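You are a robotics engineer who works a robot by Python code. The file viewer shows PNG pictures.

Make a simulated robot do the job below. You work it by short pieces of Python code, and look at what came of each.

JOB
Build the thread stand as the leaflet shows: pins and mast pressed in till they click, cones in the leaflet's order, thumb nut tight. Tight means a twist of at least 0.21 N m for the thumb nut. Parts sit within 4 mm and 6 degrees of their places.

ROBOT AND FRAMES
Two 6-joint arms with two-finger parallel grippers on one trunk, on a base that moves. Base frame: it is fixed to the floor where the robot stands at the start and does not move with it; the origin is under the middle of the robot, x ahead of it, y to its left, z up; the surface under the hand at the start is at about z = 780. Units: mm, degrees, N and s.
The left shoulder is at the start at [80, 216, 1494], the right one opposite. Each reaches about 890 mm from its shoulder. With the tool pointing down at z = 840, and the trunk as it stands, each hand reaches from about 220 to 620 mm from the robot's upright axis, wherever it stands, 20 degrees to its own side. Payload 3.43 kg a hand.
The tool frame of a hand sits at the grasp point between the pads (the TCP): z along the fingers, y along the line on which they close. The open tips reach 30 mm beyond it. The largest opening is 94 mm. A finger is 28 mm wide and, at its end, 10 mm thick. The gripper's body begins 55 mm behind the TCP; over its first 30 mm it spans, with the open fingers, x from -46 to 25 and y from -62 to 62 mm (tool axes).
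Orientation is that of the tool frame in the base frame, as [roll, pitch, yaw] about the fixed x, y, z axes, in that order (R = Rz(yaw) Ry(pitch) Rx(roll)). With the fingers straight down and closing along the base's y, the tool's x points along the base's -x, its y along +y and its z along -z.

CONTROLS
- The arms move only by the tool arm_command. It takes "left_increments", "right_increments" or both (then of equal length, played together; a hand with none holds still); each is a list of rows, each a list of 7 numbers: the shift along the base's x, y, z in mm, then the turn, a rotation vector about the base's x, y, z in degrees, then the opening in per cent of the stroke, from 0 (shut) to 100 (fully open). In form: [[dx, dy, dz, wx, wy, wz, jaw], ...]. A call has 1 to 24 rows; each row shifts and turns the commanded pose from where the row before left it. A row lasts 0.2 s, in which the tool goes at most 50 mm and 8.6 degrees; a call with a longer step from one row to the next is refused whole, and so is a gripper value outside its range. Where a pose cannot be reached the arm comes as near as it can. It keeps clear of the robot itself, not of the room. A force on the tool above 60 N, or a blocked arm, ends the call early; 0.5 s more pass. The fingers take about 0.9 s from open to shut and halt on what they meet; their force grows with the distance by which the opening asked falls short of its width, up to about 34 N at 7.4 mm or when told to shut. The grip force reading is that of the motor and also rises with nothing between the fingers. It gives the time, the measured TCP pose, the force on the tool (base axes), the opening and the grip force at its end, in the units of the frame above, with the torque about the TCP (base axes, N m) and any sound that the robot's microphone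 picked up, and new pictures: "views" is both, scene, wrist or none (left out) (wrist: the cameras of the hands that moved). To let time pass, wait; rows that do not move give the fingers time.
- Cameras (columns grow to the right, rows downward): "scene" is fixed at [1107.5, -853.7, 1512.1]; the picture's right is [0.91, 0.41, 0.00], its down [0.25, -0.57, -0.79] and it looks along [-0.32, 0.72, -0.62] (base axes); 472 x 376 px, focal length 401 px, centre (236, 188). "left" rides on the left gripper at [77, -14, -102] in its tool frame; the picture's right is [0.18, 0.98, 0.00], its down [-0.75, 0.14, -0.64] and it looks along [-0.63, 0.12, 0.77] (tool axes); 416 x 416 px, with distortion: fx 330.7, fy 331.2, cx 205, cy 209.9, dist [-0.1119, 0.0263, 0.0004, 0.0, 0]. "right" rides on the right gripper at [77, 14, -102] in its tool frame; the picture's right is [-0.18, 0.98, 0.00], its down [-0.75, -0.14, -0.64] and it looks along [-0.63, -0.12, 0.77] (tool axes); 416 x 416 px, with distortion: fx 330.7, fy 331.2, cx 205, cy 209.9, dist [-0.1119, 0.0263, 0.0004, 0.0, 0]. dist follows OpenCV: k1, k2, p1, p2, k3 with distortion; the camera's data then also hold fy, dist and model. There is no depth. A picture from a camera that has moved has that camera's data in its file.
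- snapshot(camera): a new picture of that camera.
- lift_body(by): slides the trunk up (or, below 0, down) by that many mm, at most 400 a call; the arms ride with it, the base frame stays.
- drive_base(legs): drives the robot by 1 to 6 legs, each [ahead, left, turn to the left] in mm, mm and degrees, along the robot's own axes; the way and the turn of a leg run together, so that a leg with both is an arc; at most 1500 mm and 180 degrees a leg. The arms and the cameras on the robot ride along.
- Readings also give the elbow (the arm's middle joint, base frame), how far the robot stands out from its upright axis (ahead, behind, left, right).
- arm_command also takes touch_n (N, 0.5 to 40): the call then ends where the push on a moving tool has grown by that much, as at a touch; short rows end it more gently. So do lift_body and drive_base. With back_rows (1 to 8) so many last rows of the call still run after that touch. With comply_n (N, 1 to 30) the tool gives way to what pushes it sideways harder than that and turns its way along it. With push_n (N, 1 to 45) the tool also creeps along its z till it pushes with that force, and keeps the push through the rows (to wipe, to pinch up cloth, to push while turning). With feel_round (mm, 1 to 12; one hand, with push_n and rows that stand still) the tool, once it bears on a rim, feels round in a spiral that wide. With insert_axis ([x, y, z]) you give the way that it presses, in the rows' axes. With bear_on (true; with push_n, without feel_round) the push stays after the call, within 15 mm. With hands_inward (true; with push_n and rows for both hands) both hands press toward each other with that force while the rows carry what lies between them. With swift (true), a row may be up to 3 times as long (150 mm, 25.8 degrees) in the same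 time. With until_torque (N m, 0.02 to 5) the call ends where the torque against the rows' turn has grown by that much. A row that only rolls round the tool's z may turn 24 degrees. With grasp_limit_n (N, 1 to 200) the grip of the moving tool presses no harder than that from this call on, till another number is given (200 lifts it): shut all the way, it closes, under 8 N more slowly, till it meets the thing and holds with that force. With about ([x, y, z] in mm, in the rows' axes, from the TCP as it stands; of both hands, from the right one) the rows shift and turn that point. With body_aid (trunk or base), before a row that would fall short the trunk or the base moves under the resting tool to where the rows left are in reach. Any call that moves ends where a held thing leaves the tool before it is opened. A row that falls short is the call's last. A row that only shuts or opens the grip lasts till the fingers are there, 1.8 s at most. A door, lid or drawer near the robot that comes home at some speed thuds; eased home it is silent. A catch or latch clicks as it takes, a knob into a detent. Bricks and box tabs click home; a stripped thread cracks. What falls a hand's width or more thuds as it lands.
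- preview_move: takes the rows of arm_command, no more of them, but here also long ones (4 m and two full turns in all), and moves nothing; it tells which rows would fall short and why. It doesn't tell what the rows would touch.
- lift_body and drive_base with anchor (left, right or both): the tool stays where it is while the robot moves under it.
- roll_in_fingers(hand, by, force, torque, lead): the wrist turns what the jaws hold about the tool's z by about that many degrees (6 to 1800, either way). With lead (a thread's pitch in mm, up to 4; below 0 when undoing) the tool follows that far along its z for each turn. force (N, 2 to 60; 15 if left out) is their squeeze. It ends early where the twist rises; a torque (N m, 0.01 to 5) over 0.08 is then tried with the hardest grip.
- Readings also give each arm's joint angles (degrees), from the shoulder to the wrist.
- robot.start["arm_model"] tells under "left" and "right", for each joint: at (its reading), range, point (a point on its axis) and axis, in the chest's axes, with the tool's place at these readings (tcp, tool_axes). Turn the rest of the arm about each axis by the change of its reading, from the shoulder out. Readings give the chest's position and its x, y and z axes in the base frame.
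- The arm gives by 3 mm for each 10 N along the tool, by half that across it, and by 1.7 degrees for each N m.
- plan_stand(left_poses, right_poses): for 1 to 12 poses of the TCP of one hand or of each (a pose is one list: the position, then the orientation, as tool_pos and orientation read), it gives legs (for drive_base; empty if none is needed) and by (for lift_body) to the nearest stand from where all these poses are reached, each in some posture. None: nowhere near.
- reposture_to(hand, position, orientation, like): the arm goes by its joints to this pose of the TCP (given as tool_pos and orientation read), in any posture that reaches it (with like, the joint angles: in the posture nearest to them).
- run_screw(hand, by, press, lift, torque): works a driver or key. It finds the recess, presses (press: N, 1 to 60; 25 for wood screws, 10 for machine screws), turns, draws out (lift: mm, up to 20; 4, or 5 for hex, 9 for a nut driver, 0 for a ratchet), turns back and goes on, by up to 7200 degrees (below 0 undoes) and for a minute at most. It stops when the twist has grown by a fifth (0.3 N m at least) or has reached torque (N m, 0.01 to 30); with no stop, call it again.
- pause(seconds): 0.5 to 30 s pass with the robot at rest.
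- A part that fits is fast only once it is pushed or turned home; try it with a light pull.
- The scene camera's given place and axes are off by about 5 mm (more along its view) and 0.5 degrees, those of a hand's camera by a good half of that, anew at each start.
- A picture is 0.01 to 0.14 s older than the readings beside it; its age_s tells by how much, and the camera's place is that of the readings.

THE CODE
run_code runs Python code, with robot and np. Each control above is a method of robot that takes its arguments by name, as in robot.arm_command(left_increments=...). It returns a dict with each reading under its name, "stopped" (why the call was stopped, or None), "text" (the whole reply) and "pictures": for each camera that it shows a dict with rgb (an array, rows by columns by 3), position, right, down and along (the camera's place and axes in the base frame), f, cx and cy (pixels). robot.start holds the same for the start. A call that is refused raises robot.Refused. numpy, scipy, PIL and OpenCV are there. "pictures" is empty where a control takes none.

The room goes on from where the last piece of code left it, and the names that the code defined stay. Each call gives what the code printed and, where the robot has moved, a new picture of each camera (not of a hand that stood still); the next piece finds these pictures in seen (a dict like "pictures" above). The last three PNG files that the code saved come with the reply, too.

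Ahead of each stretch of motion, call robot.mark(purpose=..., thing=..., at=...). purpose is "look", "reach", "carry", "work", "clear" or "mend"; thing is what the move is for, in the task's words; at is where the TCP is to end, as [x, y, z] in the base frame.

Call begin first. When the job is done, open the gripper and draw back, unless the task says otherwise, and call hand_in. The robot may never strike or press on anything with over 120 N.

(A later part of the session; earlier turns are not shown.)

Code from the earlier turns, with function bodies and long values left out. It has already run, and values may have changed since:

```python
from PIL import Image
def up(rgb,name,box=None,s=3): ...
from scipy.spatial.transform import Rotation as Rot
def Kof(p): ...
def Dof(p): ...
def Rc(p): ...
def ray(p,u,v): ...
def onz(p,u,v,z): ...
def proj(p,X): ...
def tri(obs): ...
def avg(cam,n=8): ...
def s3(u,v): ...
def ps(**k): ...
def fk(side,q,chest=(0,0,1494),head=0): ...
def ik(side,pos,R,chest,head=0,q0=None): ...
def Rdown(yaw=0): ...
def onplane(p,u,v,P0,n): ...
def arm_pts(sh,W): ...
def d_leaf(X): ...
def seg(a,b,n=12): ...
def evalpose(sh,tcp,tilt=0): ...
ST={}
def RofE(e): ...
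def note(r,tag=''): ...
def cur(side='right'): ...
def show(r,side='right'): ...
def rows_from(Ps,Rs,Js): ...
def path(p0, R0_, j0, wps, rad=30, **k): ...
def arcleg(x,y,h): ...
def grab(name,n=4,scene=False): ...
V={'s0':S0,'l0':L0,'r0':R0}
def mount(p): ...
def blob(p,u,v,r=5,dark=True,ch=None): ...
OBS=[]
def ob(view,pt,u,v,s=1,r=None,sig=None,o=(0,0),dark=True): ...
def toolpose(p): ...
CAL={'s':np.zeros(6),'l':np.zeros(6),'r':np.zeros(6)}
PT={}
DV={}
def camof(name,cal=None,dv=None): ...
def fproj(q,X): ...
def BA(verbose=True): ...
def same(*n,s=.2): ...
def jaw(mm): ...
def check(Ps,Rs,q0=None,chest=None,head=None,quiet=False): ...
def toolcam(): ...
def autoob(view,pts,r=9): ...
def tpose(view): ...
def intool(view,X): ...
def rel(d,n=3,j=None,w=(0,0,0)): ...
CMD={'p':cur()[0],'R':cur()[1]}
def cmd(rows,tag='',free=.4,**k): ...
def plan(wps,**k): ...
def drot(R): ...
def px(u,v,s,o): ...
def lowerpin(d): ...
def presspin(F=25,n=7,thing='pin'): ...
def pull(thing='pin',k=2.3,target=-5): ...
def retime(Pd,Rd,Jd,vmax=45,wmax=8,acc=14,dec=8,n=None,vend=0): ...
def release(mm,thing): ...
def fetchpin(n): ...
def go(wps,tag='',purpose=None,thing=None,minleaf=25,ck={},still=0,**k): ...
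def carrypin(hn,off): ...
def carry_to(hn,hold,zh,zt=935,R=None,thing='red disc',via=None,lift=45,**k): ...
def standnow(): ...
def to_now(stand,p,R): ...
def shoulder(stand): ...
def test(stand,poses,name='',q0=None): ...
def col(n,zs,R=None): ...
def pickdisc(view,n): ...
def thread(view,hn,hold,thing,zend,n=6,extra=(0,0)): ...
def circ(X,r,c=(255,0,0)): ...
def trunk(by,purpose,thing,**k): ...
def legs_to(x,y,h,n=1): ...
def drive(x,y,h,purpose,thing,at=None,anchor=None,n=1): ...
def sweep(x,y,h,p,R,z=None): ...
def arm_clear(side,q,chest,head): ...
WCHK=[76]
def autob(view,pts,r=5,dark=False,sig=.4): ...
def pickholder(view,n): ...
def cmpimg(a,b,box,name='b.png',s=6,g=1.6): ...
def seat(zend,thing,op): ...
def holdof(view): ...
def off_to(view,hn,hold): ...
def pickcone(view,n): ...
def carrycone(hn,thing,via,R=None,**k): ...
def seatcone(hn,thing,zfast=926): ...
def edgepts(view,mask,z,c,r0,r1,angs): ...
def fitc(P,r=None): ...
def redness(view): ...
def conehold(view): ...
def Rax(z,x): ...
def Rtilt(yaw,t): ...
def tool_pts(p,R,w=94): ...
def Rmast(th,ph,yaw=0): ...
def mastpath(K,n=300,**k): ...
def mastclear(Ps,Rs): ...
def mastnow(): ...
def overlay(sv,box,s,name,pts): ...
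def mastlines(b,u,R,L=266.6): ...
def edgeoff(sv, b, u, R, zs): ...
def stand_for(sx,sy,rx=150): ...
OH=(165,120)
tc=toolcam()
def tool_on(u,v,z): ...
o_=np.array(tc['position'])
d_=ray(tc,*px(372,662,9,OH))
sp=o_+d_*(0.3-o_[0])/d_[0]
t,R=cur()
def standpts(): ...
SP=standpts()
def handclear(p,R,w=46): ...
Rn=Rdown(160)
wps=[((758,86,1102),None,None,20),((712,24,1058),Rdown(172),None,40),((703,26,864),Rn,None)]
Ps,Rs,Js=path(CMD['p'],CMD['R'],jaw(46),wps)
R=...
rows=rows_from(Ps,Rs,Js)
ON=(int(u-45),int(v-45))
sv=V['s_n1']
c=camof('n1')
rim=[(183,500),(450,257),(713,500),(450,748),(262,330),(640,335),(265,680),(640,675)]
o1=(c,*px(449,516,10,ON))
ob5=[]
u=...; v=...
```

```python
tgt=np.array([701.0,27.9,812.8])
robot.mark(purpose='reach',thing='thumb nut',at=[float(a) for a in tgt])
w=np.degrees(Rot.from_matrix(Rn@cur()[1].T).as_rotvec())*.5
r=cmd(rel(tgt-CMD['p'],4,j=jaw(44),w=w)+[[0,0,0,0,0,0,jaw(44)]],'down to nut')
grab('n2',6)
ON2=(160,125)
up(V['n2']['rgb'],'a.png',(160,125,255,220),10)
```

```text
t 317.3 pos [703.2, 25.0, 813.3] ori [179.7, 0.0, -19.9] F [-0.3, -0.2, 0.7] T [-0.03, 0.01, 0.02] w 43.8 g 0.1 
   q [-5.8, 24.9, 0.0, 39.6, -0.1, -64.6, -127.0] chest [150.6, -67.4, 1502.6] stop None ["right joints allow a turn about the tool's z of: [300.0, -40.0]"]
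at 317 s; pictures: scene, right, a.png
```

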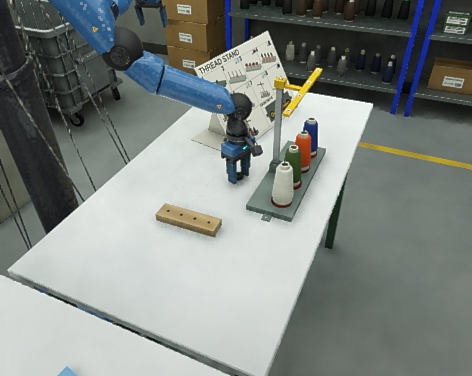

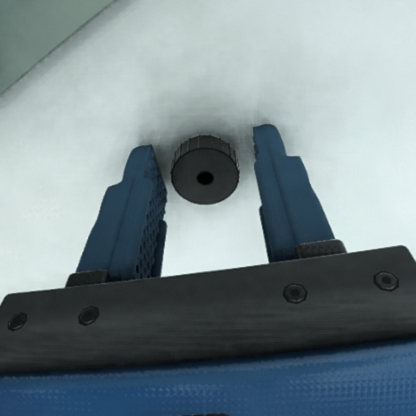

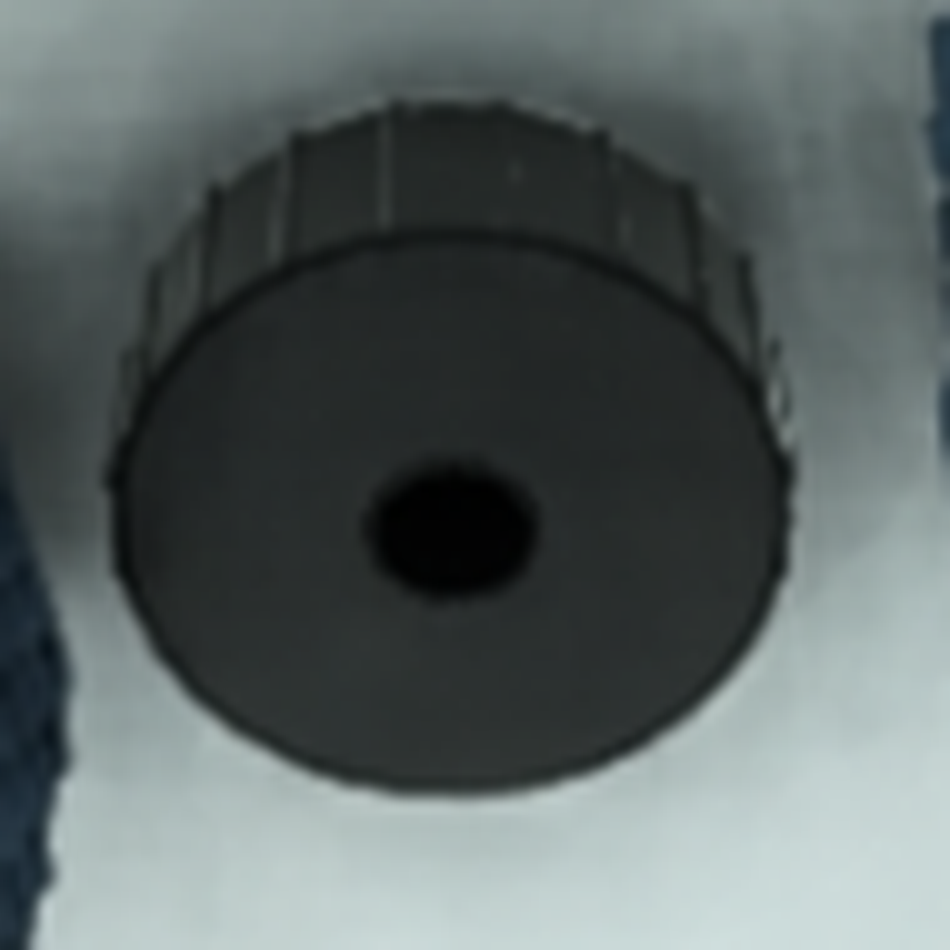

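```python
def nutfit(view,o,s,rim,hole,side,zs):
    for z in zs:
        P=np.array([tool_on(*px(u,v,s,o),z) for u,v in rim]); A=np.c_[2*P[:,:2],np.ones(len(P))];k=np.linalg.lstsq(A,(P[:,:2]**2).sum(1),rcond=None)[0];rr=np.sqrt(k[2]+k[0]**2+k[1]**2)
        a=tool_on(*px(*side[0],s,o),z);d=ray(tc,*px(*side[1],s,o));oo=np.array(tc['position']);kk=np.linalg.norm(a[:2]-oo[:2])/np.linalg.norm(d[:2])
        t,R=tpose(view)
        print(z,k[:2],'dia %.2f'%(2*rr),'hole',tool_on(*px(*hole,s,o),z),'side to %.1f'%(oo+kk*d)[2],'world',t+R@[k[0],k[1],z])
nutfit('n2',ON2,10,[(113,520),(452,230),(791,510),(452,797),(205,322),(700,315),(210,712),(690,712)],(452,531),[(452,230),(452,104)],[18,20,21,22,24])
nutfit('n1',ON,10,rim,(449,516),[(450,257),(450,183)],[69,71,72,73,75])
print(CMD['p'])
```

```text
18 [ 0.6 -1.3] dia 29.09 hole [ 0.6 -1.3 18. ] side to 28.9 world [704.2  25.9 795.3]
20 [-0.7 -1.6] dia 29.58 hole [-0.7 -1.6 20. ] side to 31.1 world [703.   26.6 793.3]
21 [-1.4 -1.7] dia 29.83 hole [-1.4 -1.7 21. ] side to 32.2 world [702.4  27.  792.3]
22 [-2.1 -1.8] dia 30.08 hole [-2.1 -1.8 22. ] side to 33.3 world [701.8  27.3 791.3]
24 [-3.4 -2.1] dia 30.57 hole [-3.4 -2.1 24. ] side to 35.5 world [700.7  28.  789.3]
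69 [-0.4 -1.7] dia 29.37 hole [-0.5 -1.7 69. ] side to 79.8 world [702.1  27.2 795.4]
71 [-1.3 -1.9] dia 29.72 hole [-1.4 -1.9 71. ] side to 82.0 world [701.3  27.7 793.4]
72 [-1.8 -2. ] dia 29.89 hole [-1.9 -2.  72. ] side to 83.0 world [700.9  27.9 792.4]
73 [-2.3 -2.1] dia 30.07 hole [-2.3 -2.1 73. ] side to 84.1 world [700.5  28.2 791.4]
75 [-3.2 -2.3] dia 30.42 hole [-3.3 -2.3 75. ] side to 86.2 world [699.6  28.7 789.4]
[701.9  26.7 813. ]
at 317 s; pictures: none, as the robot has not moved
```

```python
X=np.array([702,27,790.]);L=[]
for k,p in V.items():
    try: c=camof(k)
    except Exception as e: continue
    d=X-c['position']
    if d@c['along']<50: continue
    cc=d@Rc(c)
    if np.hypot(cc[0],cc[1])/cc[2]>1.0: continue
    u,v=fproj(c,X)[0]
    if p['f']<400 and 10<u<406 and 10<v<255:
        L.append((k,round(np.linalg.norm(d)),round(np.degrees(np.arcsin(-d[2]/np.linalg.norm(d)))),round(np.degrees(np.arctan2(d[1],d[0]))),round(u),round(v)))
print(L); print([o for o in OBS if o[1]=='nut'])
L2=sorted(L,key=lambda l:l[2])[:12]
im=Image.new('RGB',(4*240,3*240))
for i,l in enumerate(L2):
    h=int(max(12,330*24/l[1]));im.paste(Image.fromarray(np.asarray(V[l[0]]['rgb'],dtype=np.uint8)).crop((l[4]-h,l[5]-h,l[4]+h,l[5]+h)).resize((240,240),Image.LANCZOS),(240*(i%4),240*(i//4)))
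im.save('a.png');print(L2)
sv=V['s_g5'];u,v=proj(sv,X)[0];up(sv['rgb'],'b.png',(int(u-12),int(v-12),int(u+12),int(v+12)),25)
```

```text
[('l0', 466, 59, -39, 64, 100), ('a1', 345, 70, -33, 90, 30), ('g4', 482, 68, -164, 262, 94), ('g3', 505, 63, -167, 268, 124), ('c1a', 306, 55, 30, 339, 143), ('c1g', 262, 48, 30, 362, 177), ('c2a', 315, 53, -19, 262, 187), ('c2g', 274, 46, -18, 277, 225), ('g5', 449, 66, -165, 264, 102), ('n1', 192, 65, 150, 205, 123), ('n2', 148, 56, 150, 205, 175)]
[('s0', 'nut', 238.33333333333334, 174.0, 0.7), ('l0', 'nut', np.float64(61.98634432530852), np.float64(102.34068379526602), 0.3), ('a1', 'nut', np.float64(86.79841280607747), np.float64(31.948382283117407), 0.3), ('c1a', 'nut', 339.07142857142856, 146.5, 0.4), ('c2a', 'nut', 261.92857142857144, 190.21428571428572, 0.4)]
[('c2g', 274, 46, -18, 277, 225), ('c1g', 262, 48, 30, 362, 177), ('c2a', 315, 53, -19, 262, 187), ('c1a', 306, 55, 30, 339, 143), ('n2', 148, 56, 150, 205, 175), ('l0', 466, 59, -39, 64, 100), ('g3', 505, 63, -167, 268, 124), ('n1', 192, 65, 150, 205, 123), ('g5', 449, 66, -165, 264, 102), ('g4', 482, 68, -164, 262, 94), ('a1', 345, 70, -33, 90, 30)]
at 317 s; pictures: a.png, b.png
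```

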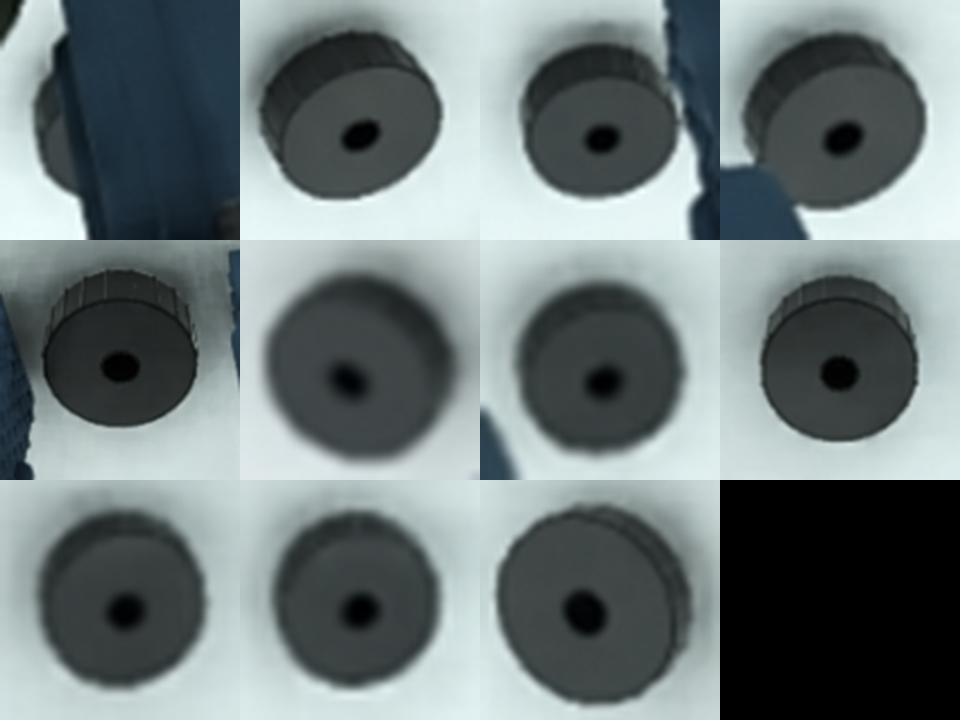

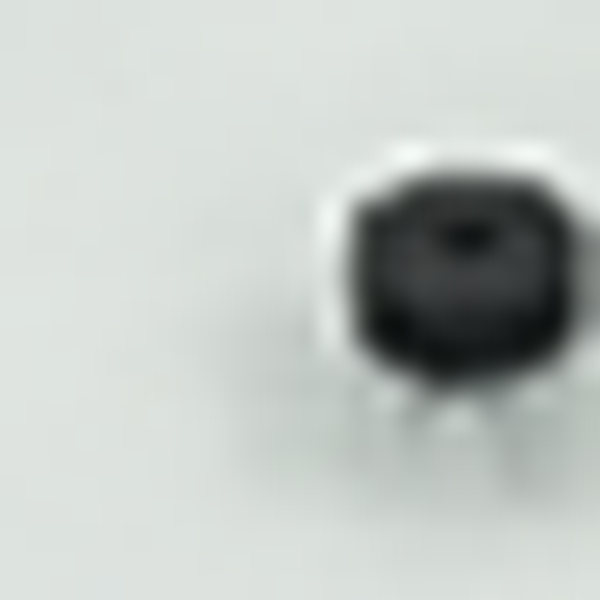

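```python
import copy
SAVE=(copy.deepcopy(CAL),copy.deepcopy(DV),copy.deepcopy(PT),list(OBS))
ob('n1','nut',449,516,10,sig=.3,o=ON); ob('n2','nut',452,531,10,sig=.3,o=ON2)
for vw,o_ in zip(['g3','g4','g5'],ob5): ob(vw,'nut',o_[1],o_[2],sig=.4)
u,v=fproj(camof('c1g'),[702,27,793.5])[0];u,v=blob(V['c1g'],u,v,4,True);ob('c1g','nut',u,v,sig=.4)
BA(False)
print(PT['nut'],CAL['r'],SAVE[0]['r'])
for vw in ['n1','n2','g3','g4','g5','c1a','c2a','c1g']: print(vw,DV[vw],intool(vw,PT['nut']))
```

```text
[702.5  26.3 791. ] [ 4.4  0.4  2.2 -0.1  0.2  0.2] [ 2.2 -0.2  2.6 -0.   0.1  0.2]
n1 [ 0.4 -0.2 -0.2 -0.  -0.  -0. ] [-0.2 -1.  73.2]
n2 [-0.5  0.3  0.4  0.   0.   0. ] [-0.5 -1.  22.7]
g3 [ 0.1  0.2 -0.1  0.  -0.  -0. ] [-145.5   66.4  348. ]
g4 [126.1  -7.1   1.4  -0.4  -0.    0.2] [-222.9   48.6  347.8]
g5 [-0.5  0.4  0.1  0.   0.  -0. ] [-93.6  59.8 310.8]
c1a [ 0.2 -0.7 -0.2 -0.  -0.   0. ] [-74.3 102.3 149.2]
c2a [-0.3 -0.5 -0.1 -0.   0.  -0. ] [-110.4   33.   151.1]
c1g [ 0.3 -1.3 -0.2 -0.  -0.  -0. ] [-71.9 102.4  94.9]
at 317 s; pictures: none, as the robot has not moved
```

```python
CAL.clear();CAL.update(copy.deepcopy(SAVE[0]));DV.clear();DV.update(copy.deepcopy(SAVE[1]));PT.clear();PT.update(copy.deepcopy(SAVE[2]))
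from collections import Counter
print(Counter(o[0] for o in SAVE[3])); print({k:DV[k] for k in DV if k[0] in 'gn'})
new=[o for o in OBS if o not in SAVE[3]]
OBS[:]=[o for o in SAVE[3] if o[0] not in ('g1','g2','g3','g4','g5','n1','n2')]+new
for k in ('g1','g2','g3','g4','g5','n1','n2'): DV.pop(k,None)
try:
    BA(False)
    print(PT['nut'],CAL['r'],SAVE[0]['r'])
    for vw in ['n1','n2','g3','g4','g5','c1a','c2a','c1g']: print(vw,DV[vw],intool(vw,PT['nut']))
except Exception as e: print('err',repr(e))
```

```text
Counter({'s0': 32, 'a1': 14, 'a2': 13, 'a3': 11, 'l0': 10, 'd3h': 9, 'k1h': 9, 'c3h': 8, 'r0': 6, 'g4': 6, 'c1a': 6, 'b1': 5, 'k3h': 5, 'c4h': 5, 'h4a': 4, 'g2o': 4, 'd2h': 4, 'd4h': 4, 'k2h': 4, 'm1': 4, 'g3o': 3, 'h3a': 3, 'h2a': 3, 'h1a': 3, 'd1h': 3, 'd3a': 3, 'k1r': 3, 'k4h': 3, 'c2a': 3, 'h4b': 2, 'h3c': 2, 'h2b': 2, 'd4a': 2, 'c4a': 2, 'd1a': 1, 'd2a': 1, 'k1a': 1, 'k2a': 1, 'k3a': 1, 'k4a': 1, 'c1s': 1, 'c3a': 1})
{'g4': array([ 0.1,  0.1, -0.3, -0. , -0. , -0. ]), 'g3o': array([-0.1, -0.2, -0. ,  0. , -0. ,  0. ]), 'g2o': array([-0. , -0.3,  0.1,  0. ,  0. ,  0. ])}
[702.6  26.5 793.1] [ 2.8  0.3  2.5 -0.1  0.2  0.2] [ 2.2 -0.2  2.6 -0.   0.1  0.2]
n1 [ 0.7 -0.3 -0.4 -0.  -0.  -0. ] [-0.5 -1.2 70.9]
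n2 [-0.5  0.4  0.4  0.   0.   0. ] [-0.5 -1.  20.6]
g3 [ 0.3 -0.2 -0.1 -0.  -0.   0. ] [-145.7   65.7  345.9]
g4 [ 0.  -0.1  0.  -0.  -0.   0. ] [-96.5  60.1 344.1]
g5 [-0.2 -0.1  0.1 -0.   0.  -0. ] [-94.   59.1 308.6]
c1a [-0.1  0.   0.  -0.   0.   0. ] [-74.6 101.7 147.3]
c2a [-0.2  0.   0.1 -0.  -0.   0. ] [-110.4   32.5  149.1]
c1g [ 0.2 -0.   0.2  0.  -0.  -0. ] [-72.  101.2  93.2]
at 317 s; pictures: none, as the robot has not moved
```

```python
tc=toolcam()
r=cmd([[-0.6,1.2,0,0,0,0,jaw(36)],[0,0,0,0,0,0,0]],'grip nut',free=0)
grab('n3',6)
up(V['n3']['rgb'],'a.png',(160,125,255,220),10)
```

```text
t 318.2 pos [702.7, 25.9, 813.6] ori [179.7, -0.1, -19.9] F [0.4, -0.2, 0.1] T [0.04, 0.01, 0.0] w 28.4 g 33.6 
   q [-5.9, 25.2, 0.0, 38.9, -0.1, -64.2, -126.8] chest [150.7, -67.3, 1502.6] stop None ["right joints allow a turn about the tool's z of: [300.0, -40.0]"]
at 318 s; pictures: scene, right, a.png
```

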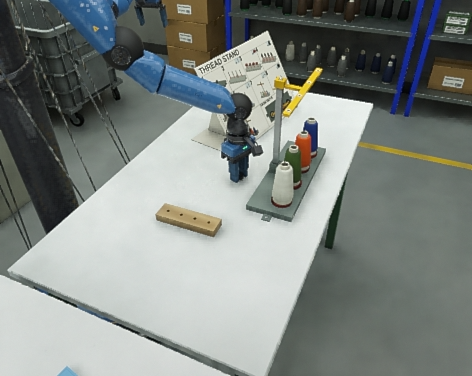

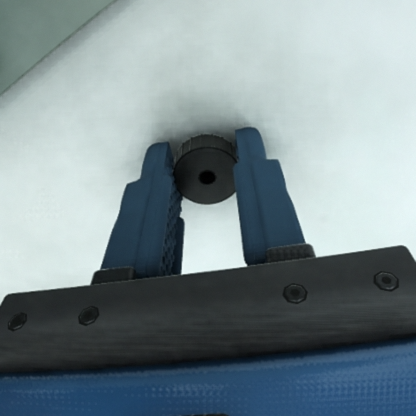

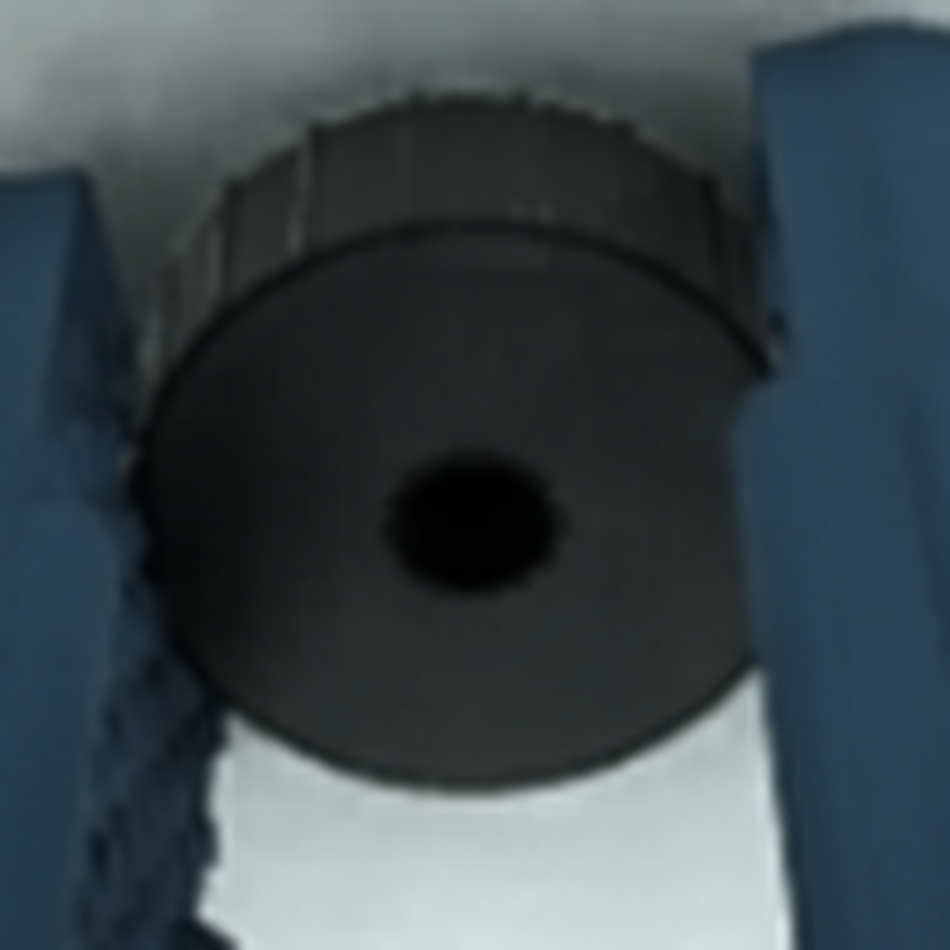

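```python
nutfit('n3',(160,125),10,[(134,480),(470,222),(470,795),(225,312),(720,320),(235,715),(740,688)],(472,524),[(470,222),(470,96)],[20,20.8,22])
Rq=Rdown(135); WCHK[0]=30
stop=np.array([796.8,88.1,1137.5])+Rq@[48,0,0]; print(stop)
p0=CMD['p']
wps=[((708,20,1040),Rdown(150),None,70),((800,18,1112),Rdown(140),None,40),(stop,Rq,None)]
Ps,Rs,Js=path(p0,CMD['R'],0,wps,vmax=42)
for p,R in zip(Ps,Rs):
    nb=p+R@[0,0,28]; dn=(np.hypot(np.maximum(np.hypot(*(SP[:,:2]-nb[:2]).T)-15,0),np.maximum(np.abs(SP[:,2]-nb[2])-8,0))-SP[:,3]).min()
    print(p,handclear(p,R,29),round(dn))
rows=rows_from(Ps,Rs,Js);check(Ps,Rs);print(robot.preview_move(right_increments=rows)['text'])
```

```text
20 [-0.  -0.1] dia 29.72 hole [ 0.2 -0.  20. ] side to 31.2 world [702.7  25.9 793.6]
20.8 [-0.6 -0.2] dia 29.92 hole [-0.4 -0.1 20.8] side to 32.1 world [702.2  26.2 792.8]
22 [-1.4 -0.3] dia 30.22 hole [-1.2 -0.3 22. ] side to 33.4 world [701.5  26.6 791.6]
[ 830.7   54.2 1137.5]
[701.3  27.9 813. ] [41.  45.  44.6 69.6] 87
[701.6  27.6 823.1] [40.5 46.4 44.6 69.4] 87
[702.3  26.8 845.9] [39.4 50.1 44.5 69.1] 87
[703.3  25.5 881.3] [37.8 62.9 44.4 68.5] 87
[704.4  24.2 919.3] [36.4 46.  44.3 68.1] 86
[705.6  22.9 957.3] [35.3 43.5 44.2 67.8] 86
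[707.3  21.6 995.2] [27.  42.9 43.6 62.5] 86
[ 717.7   20.4 1031.6] [19.8 50.  46.3 52.9] 78
[ 739.2   19.4 1062.7] [26.8 66.6 58.7 40.6] 62
[ 768.2   18.7 1087.1] [43.1 87.1 75.6 24.5] 42
[ 793.5   23.  1107.1] [ 62.1 107.1  93.1  15. ] 32
[ 811.3   33.5 1121.5] [ 76.5 121.5 106.7  16.1] 23
[ 822.5   44.4 1130.6] [ 85.7 130.2 115.6  20.8] 20
[ 828.7   51.7 1135.8] [ 90.8 134.4 120.8  24.4] 20
[ 830.7   54.2 1137.5] [ 92.5 135.8 122.5  26.2] 20
rows 14 ikerr 0.0 leaf arm/tool [107.8  76.7] elbow z 1165 qmin [  -5.9   16.2   39.4   -0.1 -113.8 -126.7] qmax [  -0.    42.3   89.5    0.   -64.3 -106.6]
every row is in reach
at 318 s; pictures: scene
```

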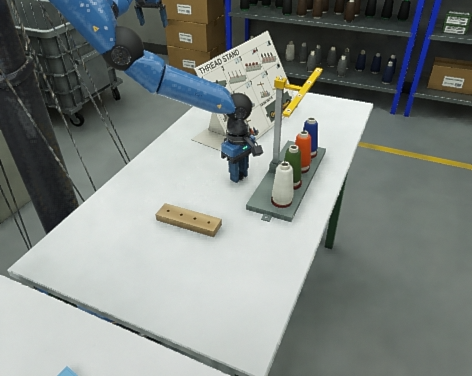

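```python
wps=[((704,10,1036),Rdown(152),None,70),((806,6,1110),Rdown(140),None,40),(stop,Rq,None)]
Ps,Rs,Js=path(p0,CMD['R'],0,wps,vmax=42)
print(np.min([handclear(p,R,29) for p,R in zip(Ps,Rs)],axis=0))
r=go(wps,'carry nut','carry','thumb nut',still=2,vmax=42)
grab('nn4',6,scene=True)
up(V['nn4']['rgb'],'a.png',(160,125,255,260),7)
sv=V['s_nn4'];u,v=proj(sv,np.array([797.1,87.0,1095]))[0]
up(sv['rgb'],'b.png',(int(u-30),int(v-20),int(u+50),int(v+45)),10)
```

```text
[26.4 44.1 44.6 15.7]
rows 14 ikerr 0.0 leaf arm/tool [107.8  76.7] elbow z 1163 qmin [  -5.9   15.2   39.4   -0.1 -113.6 -126.7] qmax [   1.3   42.3   90.7    0.   -64.3 -106.6]
t 321.6 pos [829.4, 55.8, 1137.3] ori [-179.8, -0.2, -45.1] F [1.0, -0.6, 0.0] T [0.01, -0.02, -0.02] w 28.4 g 33.7 
   q [-1.4, 42.1, 0.0, 69.8, 0.1, -111.5, -106.2] chest [150.8, -67.2, 1502.6] stop None ["right joints allow a turn about the tool's z of: [270.0, -60.0]"]
at 322 s; pictures: scene, right, a.png, b.png
```

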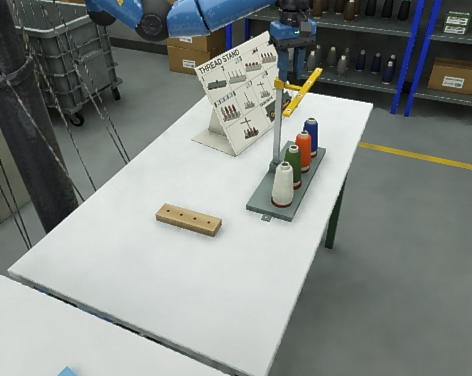

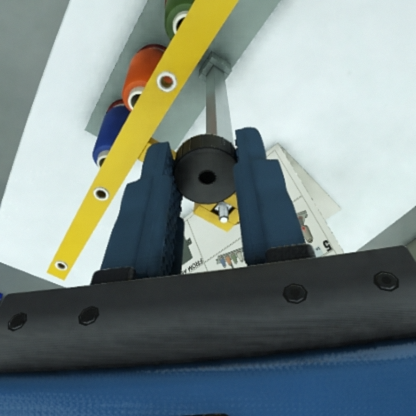

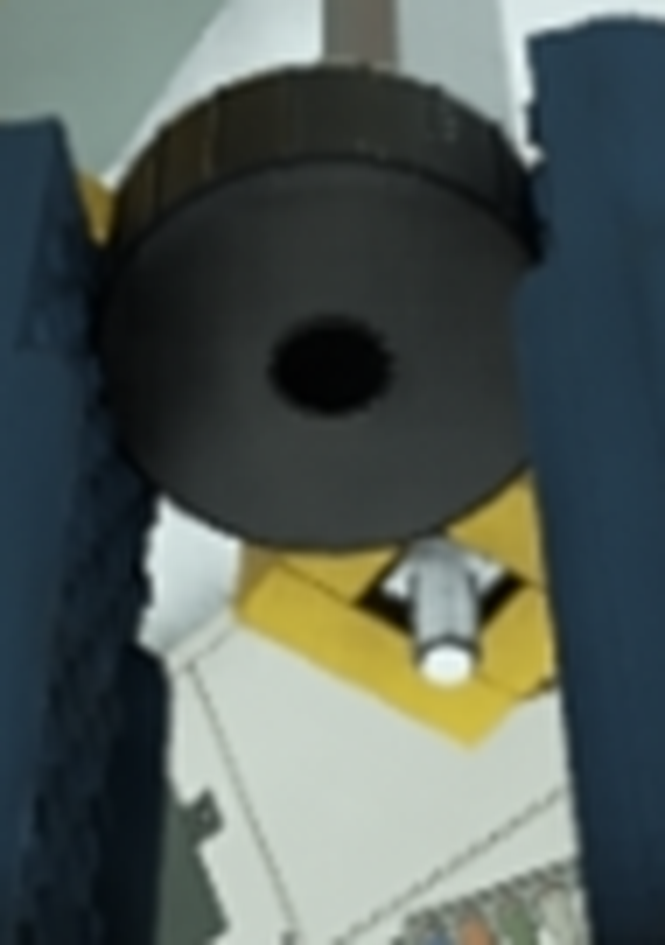

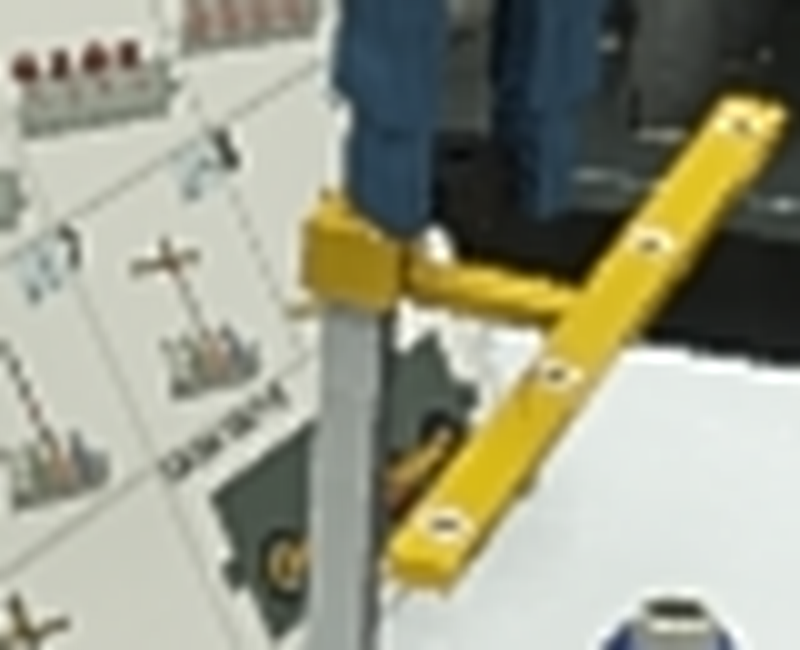

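```python
s3_=(camof('nn4'),*px(447,664,7,(160,125)))
s1=(camof('top1'),*px(206,166,11,(135,35))); s2=(camof('g3'),*px(449,722,7,OH)); s5=(camof('g5'),*px(372,662,9,OH))
for z in [1092,1094,1095,1096,1098]: print(z,onz(*s3_,z),onz(*s1,z),onz(*s2,z),onz(*s5,z))
print(tri([s1,s2,s3_,s5]),tri([s2,s3_,s5]))
# mast shift since the hub was let go, from the scene camera
def mastcol(n):
    im=np.asarray(V[n]['rgb'],float).mean(2); u,v=proj(V[n],np.array([797.1,87.0,1095]))[0]; r0=int(v+14); c0=int(u-3)
    return im[r0:r0+6,c0:c0+14].mean(0)
for n in ['s_top1','s_g3','s_g5','s_n1','s_nn4']: print(n,mastcol(n).round())
print(tpose('nn4')[0],CMD['p'])
```

```text
1092 [ 795.2   88.8 1092. ] [ 803.8   88.8 1092. ] [ 794.3   87.6 1092. ] [ 795.2   87.8 1092. ]
1094 [ 796.3   87.5 1094. ] [ 801.4   88.2 1094. ] [ 796.1   87.5 1094. ] [ 796.6   87.6 1094. ]
1095 [ 796.9   86.8 1095. ] [ 800.2   87.8 1095. ] [ 797.    87.4 1095. ] [ 797.4   87.4 1095. ]
1096 [ 797.4   86.1 1096. ] [ 798.9   87.5 1096. ] [ 797.9   87.3 1096. ] [ 798.1   87.3 1096. ]
1098 [ 798.5   84.7 1098. ] [ 796.5   86.9 1098. ] [ 799.7   87.2 1098. ] [ 799.6   87.1 1098. ]
(array([ 797.9,   87. , 1096.2]), [array([1. , 1.1]), array([0.5, 0. ]), array([-1.7,  0.9]), array([0.8, 0.5])]) (array([ 796.4,   87.5, 1094. ]), [array([-0.1, -0.3]), array([-0.1,  0. ]), array([0.3, 0.5])])
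s_top1 [174. 192. 198. 200. 201. 148. 148. 151. 151. 154. 142.  64.  81. 111.]
s_g3 [172. 189. 195. 197. 198. 148. 147. 150. 151. 153. 143.  63.  77. 106.]
s_g5 [173. 192. 199. 201. 202. 147. 145. 146. 148. 151. 144.  64.  78. 108.]
s_n1 [175. 193. 200. 203. 205. 126. 122. 127. 129. 130. 119.  61.  81. 110.]
s_nn4 [172. 190. 196. 198. 199. 147. 145. 149. 151. 152. 141.  64.  79. 109.]
[ 829.4   55.8 1137.3] [ 830.2   54.8 1137.4]
at 322 s; pictures: none, as the robot has not moved
```

```python
STUD=np.array([796.6,87.3,1094.4]); NUTB=np.array([-.4,-.1,35.6])
tgt=np.array([796.7,87.1,1134.5])
robot.mark(purpose='carry',thing='thumb nut',at=[796.7,87.1,1128.0])
w=np.degrees(Rot.from_matrix(Rq@cur()[1].T).as_rotvec())*.5
r=cmd(rel(tgt-CMD['p'],5,w=w)+[[0,0,0,0,0,0,0]],'over stud')
t,R=cur();print('nut bottom',t+R@NUTB,CMD['p'])
grab('nn5',6,scene=True)
up(V['nn5']['rgb'],'a.png',(150,60,265,230),6)
up(V['s_nn5']['rgb'],'b.png',(int(u-30),int(v-20),int(u+50),int(v+45)),10)
```

```text
t 322.9 pos [795.5, 87.1, 1134.6] ori [-179.8, -0.3, -45.1] F [0.7, -0.1, 0.4] T [-0.02, 0.01, 0.01] w 28.4 g 33.9 
   q [-5.8, 39.7, 0.0, 73.7, 0.0, -113.0, -101.8] chest [150.7, -67.1, 1502.6] stop None ["right joints allow a turn about the tool's z of: [270.0, -70.0]"]
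nut bottom [ 795.5   87.4 1099. ] [ 796.2   87.1 1134.5]
at 323 s; pictures: scene, right, a.png, b.png
```

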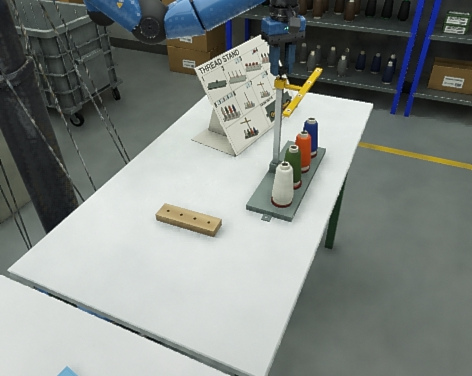

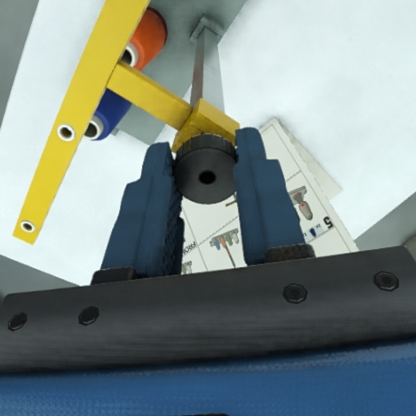

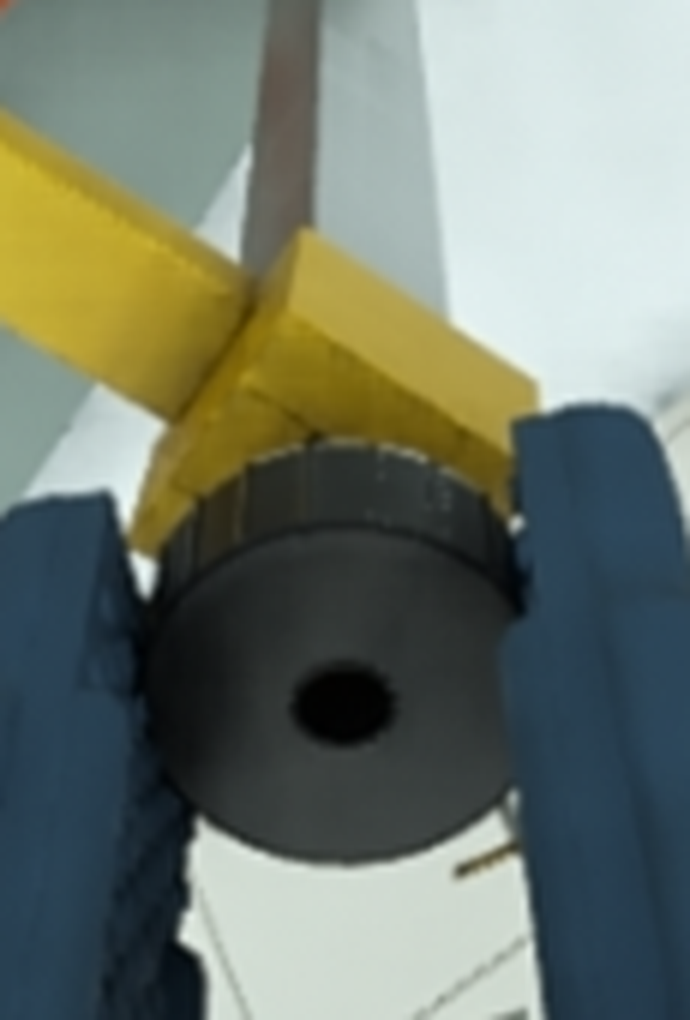

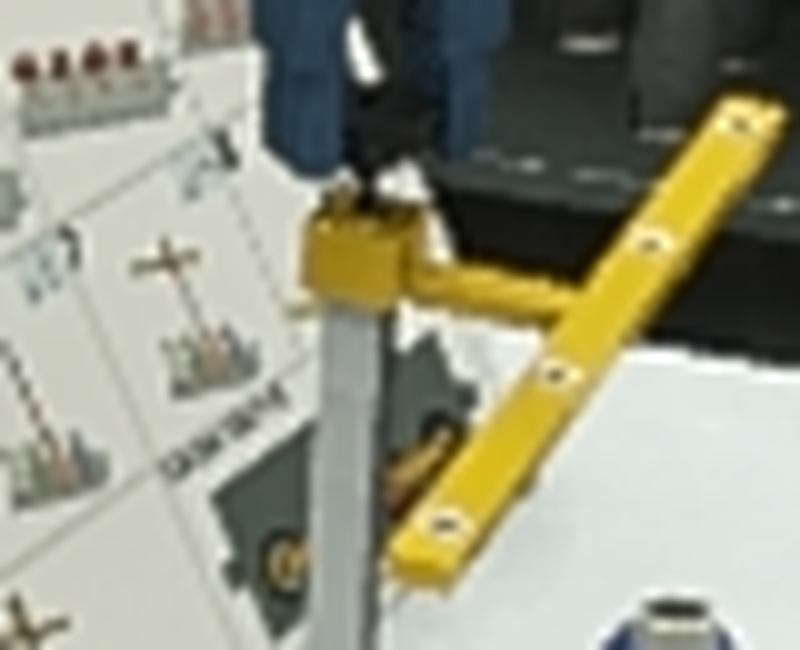

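```python
c=camof('nn5');o=(150,60)
for z in [1083,1084,1085]:
    A=onz(c,*px(288,305,6,o),z);B=onz(c,*px(130,545,6,o),z);Ab=onz(c,*px(306,228,6,o),z-18);Cb=onz(c,*px(539,383,6,o),z-17.1)
    print(z,A,B,Ab,Cb,'centre',(B+Cb)[:2]/2,'sides',np.linalg.norm(A-B).round(1),np.linalg.norm(Ab-Cb).round(1))
c=camof('nn4');print([onz(c,*px(u_,v_,7,(160,125)),z) for (u_,v_,z) in [(234,613,1084),(472,750,1084.9),(358,604,1084.3),(524,580,1084.7)]])
```

```text
1083 [ 809.1   75.3 1083. ] [ 808.4  101.2 1083. ] [ 807.9   74.9 1065. ] [ 782.4   74.8 1065.9] centre [795.4  88. ] sides 25.9 25.5
1084 [ 809.3   74.9 1084. ] [ 808.6  100.6 1084. ] [ 808.1   74.6 1066. ] [ 782.8   74.4 1066.9] centre [795.7  87.5] sides 25.8 25.3
1085 [ 809.5   74.5 1085. ] [ 808.8  100.1 1085. ] [ 808.3   74.3 1067. ] [ 783.1   74.1 1067.9] centre [796.   87.1] sides 25.6 25.2
[array([ 809.5,  100. , 1084. ]), array([ 783.4,  100.8, 1084.9]), array([ 801.3,   92.9, 1084.3]), array([ 791.4,   82.5, 1084.7])]
at 323 s; pictures: none, as the robot has not moved
```

```python
rows=[[.5,.1,-1.5,0,0,0,0],[.3,0,-1.5,0,0,0,0]]+[[0,0,-1.5,0,0,0,0]]*7
r=cmd(rows,'lower nut',free=0,touch_n=3)
t,R=cur();print('nut bottom',t+R@NUTB,[l for l in r['text'].split('\n') if 'heard' in l])
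grab('nn6',6,scene=True)
up(V['nn6']['rgb'],'a.png',(150,60,265,230),6)
up(V['s_nn6']['rgb'],'b.png',(int(u-30),int(v-20),int(u+50),int(v+45)),10)
```

```text
t 324.5 pos [796.6, 87.9, 1130.1] ori [-179.8, -0.2, -45.1] F [0.2, 0.2, 0.8] T [-0.01, 0.03, 0.02] w 28.4 g 33.7 
   q [-5.8, 39.9, 0.0, 72.5, 0.0, -112.2, -101.8] chest [150.5, -67.3, 1502.6] stop stopped in row 5 (right hand): the force on the tool changed by as much as was asked; the commanded pose now lies on the row's line, as far along as the tool got ["right joints allow a turn about the tool's z of: [270.0, -70.0]", "stopped in row 5 (right hand): the force on the tool changed by as much as was asked; the commanded pose now lies on the row's line, as far along as the tool got"]
nut bottom [ 796.6   88.3 1094.5] []
at 324 s; pictures: scene, right, a.png, b.png
```

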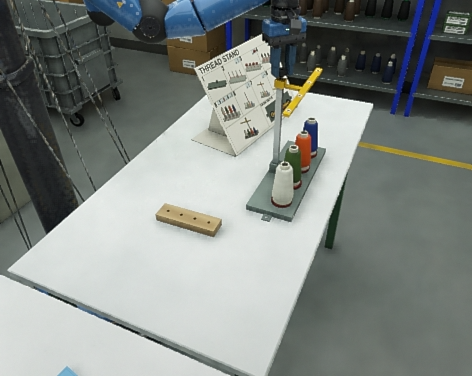

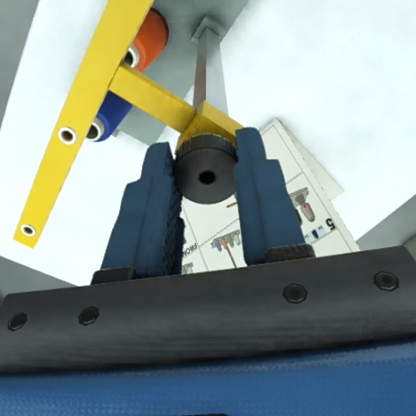

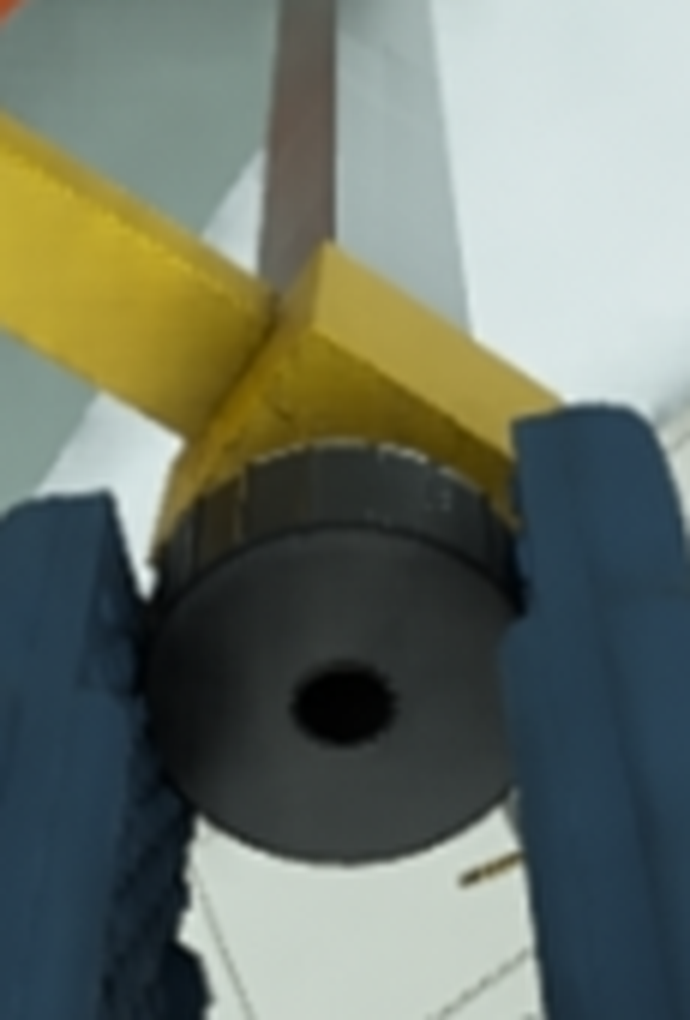

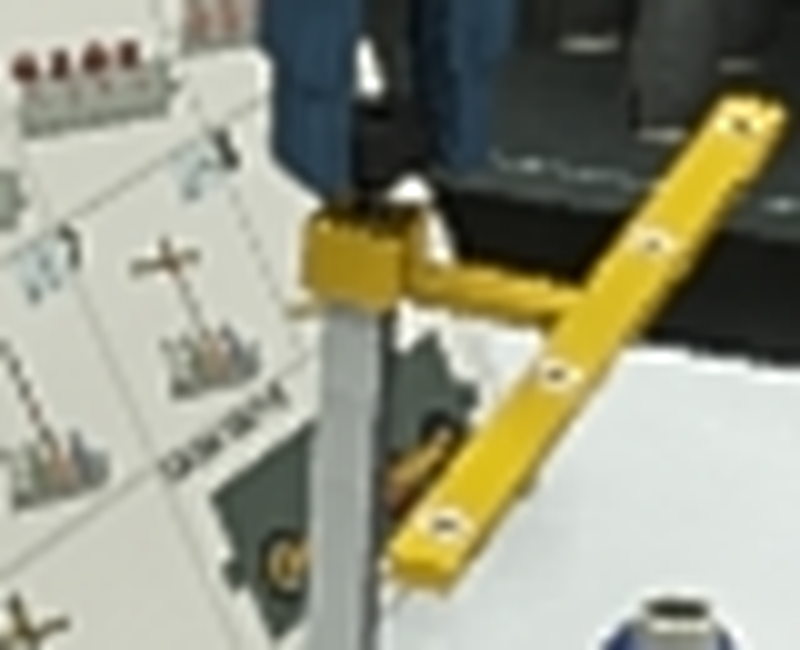

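```python
def hubrel(view,pts):
    t,R=tpose(view);c=camof(view)
    A=onz(c,*px(*pts[0],6,o),1084.1);B=onz(c,*px(*pts[1],6,o),1084.1);Ab=onz(c,*px(*pts[2],6,o),1066.1)
    ctr=(A+B)/2+[-12.8,0,0]
    print(view,A,B,Ab,'hub centre',ctr,'nut',t+R@NUTB,'diff',(ctr-(t+R@NUTB))[:2])
hubrel('nn5',[(288,305),(130,545),(306,228)])
hubrel('nn6',[(312,325),(149,568),(327,240)])
up(V['nn6']['rgb'],'a.png',(165,90,255,165),12)
```

```text
nn5 [ 809.3   74.9 1084.1] [ 808.6  100.6 1084.1] [ 808.1   74.6 1066.1] hub centre [ 796.2   87.7 1084.1] nut [ 795.5   87.4 1099. ] diff [0.7 0.3]
nn6 [ 808.9   74.4 1084.1] [ 808.2  100.1 1084.1] [ 807.9   73.9 1066.1] hub centre [ 795.7   87.2 1084.1] nut [ 796.6   88.3 1094.5] diff [-0.8 -1. ]
at 324 s; pictures: a.png
```

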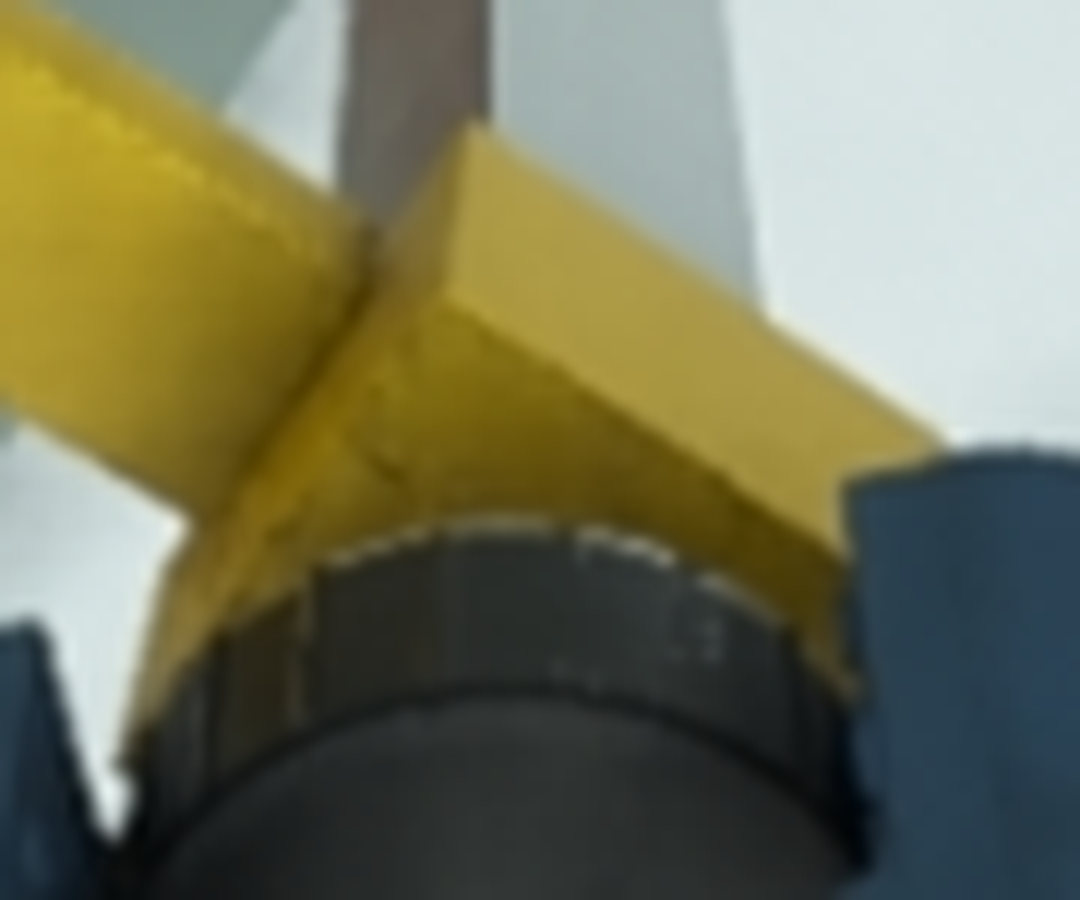

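```python
robot.mark(purpose='work',thing='thumb nut',at=[796.2,87.1,1128.5])
r=cmd([[-.3,-.5,0,0,0,0,0],[-.3,-.5,0,0,0,0,0],[0,0,0,0,0,0,0],[0,0,0,0,0,0,0]],'seat nut',free=0,push_n=5)
t,R=cur();print('nut bottom',t+R@NUTB,r.get('right_mean force'),[l for l in r['text'].split('\n') if 'heard' in l])
grab('nn7',6,scene=True)
up(V['nn7']['rgb'],'a.png',(150,60,265,230),6)
```

```text
t 325.4 pos [796.5, 87.6, 1130.0] ori [-179.9, -0.1, -45.1] F [0.1, 0.4, 5.0] T [0.06, 0.01, -0.01] w 28.4 g 34.4 
   q [-5.7, 39.9, 0.0, 72.5, 0.2, -112.2, -101.9] chest [150.3, -67.0, 1502.6] stop None ["right joints allow a turn about the tool's z of: [270.0, -70.0]"]
nut bottom [ 796.4   88.  1094.4] [0.84, 1.4, 4.46] []
at 325 s; pictures: scene, a.png
```

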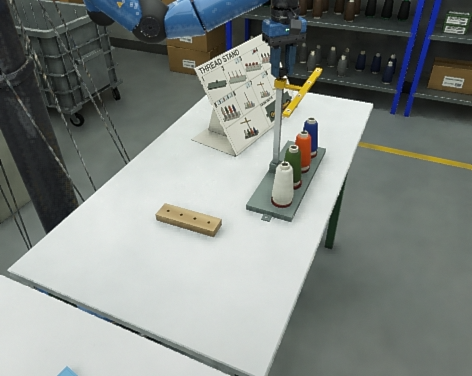

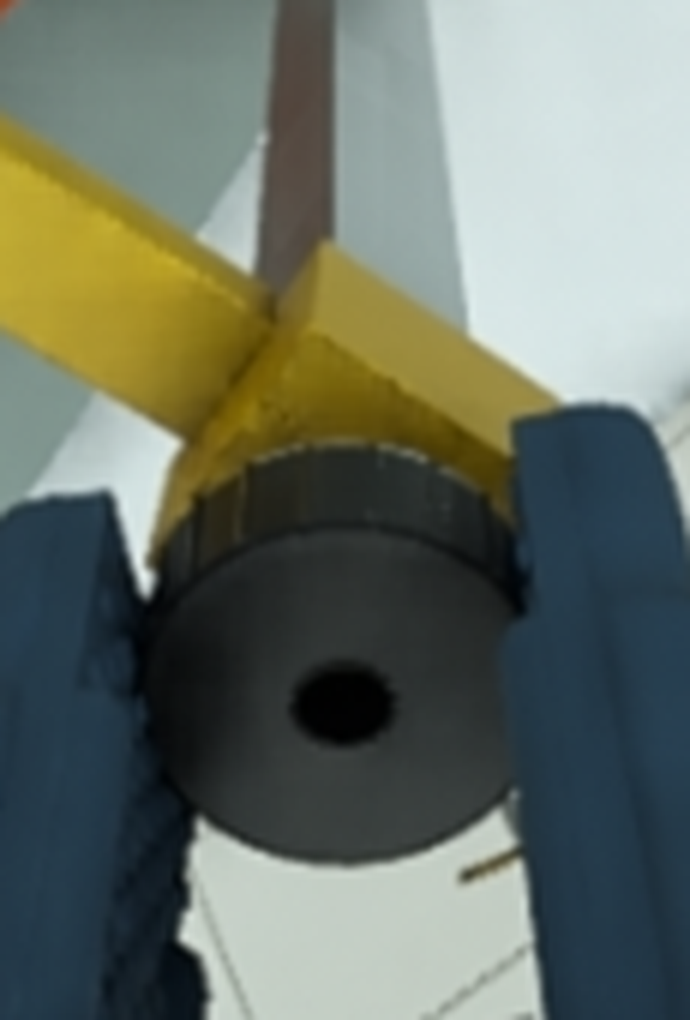

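```python
z0=cur()[0][2]
rows=[[0,0,0,0,0,-a,0] for a in [12,20,23,23,23,23,23,23,23,23,20,12]]
print(robot.preview_move(right_increments=rows)['text'])
r=cmd(rows+[[0,0,0,0,0,0,0]]*2,'start thread',free=0,push_n=5,until_torque=0.12)
t,R=cur();print('nut bottom',t+R@NUTB,'sank',z0-t[2],r.get('right_mean force'),[l for l in r['text'].split('\n') if 'heard' in l])
grab('nn8',6,scene=True)
up(V['nn8']['rgb'],'a.png',(150,60,265,230),6)
up(V['s_nn8']['rgb'],'b.png',(int(u-30),int(v-20),int(u+50),int(v+45)),10)
```

```text
every row is in reach
t 329.0 pos [796.4, 88.5, 1124.8] ori [-179.9, 0.1, 66.8] F [-1.5, 1.9, 6.4] T [0.0, 0.16, 0.01] w 27.9 g 33.9 
   q [-5.8, 39.8, 0.0, 71.7, 0.0, -111.7, 146.4] chest [148.9, -67.8, 1502.2] stop None ["right joints allow a turn about the tool's z of: [20.0, -310.0]"]
nut bottom [ 796.1   88.1 1089.2] sank 5.2000000000000455 [-1.41, 1.25, 4.93] []
at 329 s; pictures: scene, right, a.png, b.png
```

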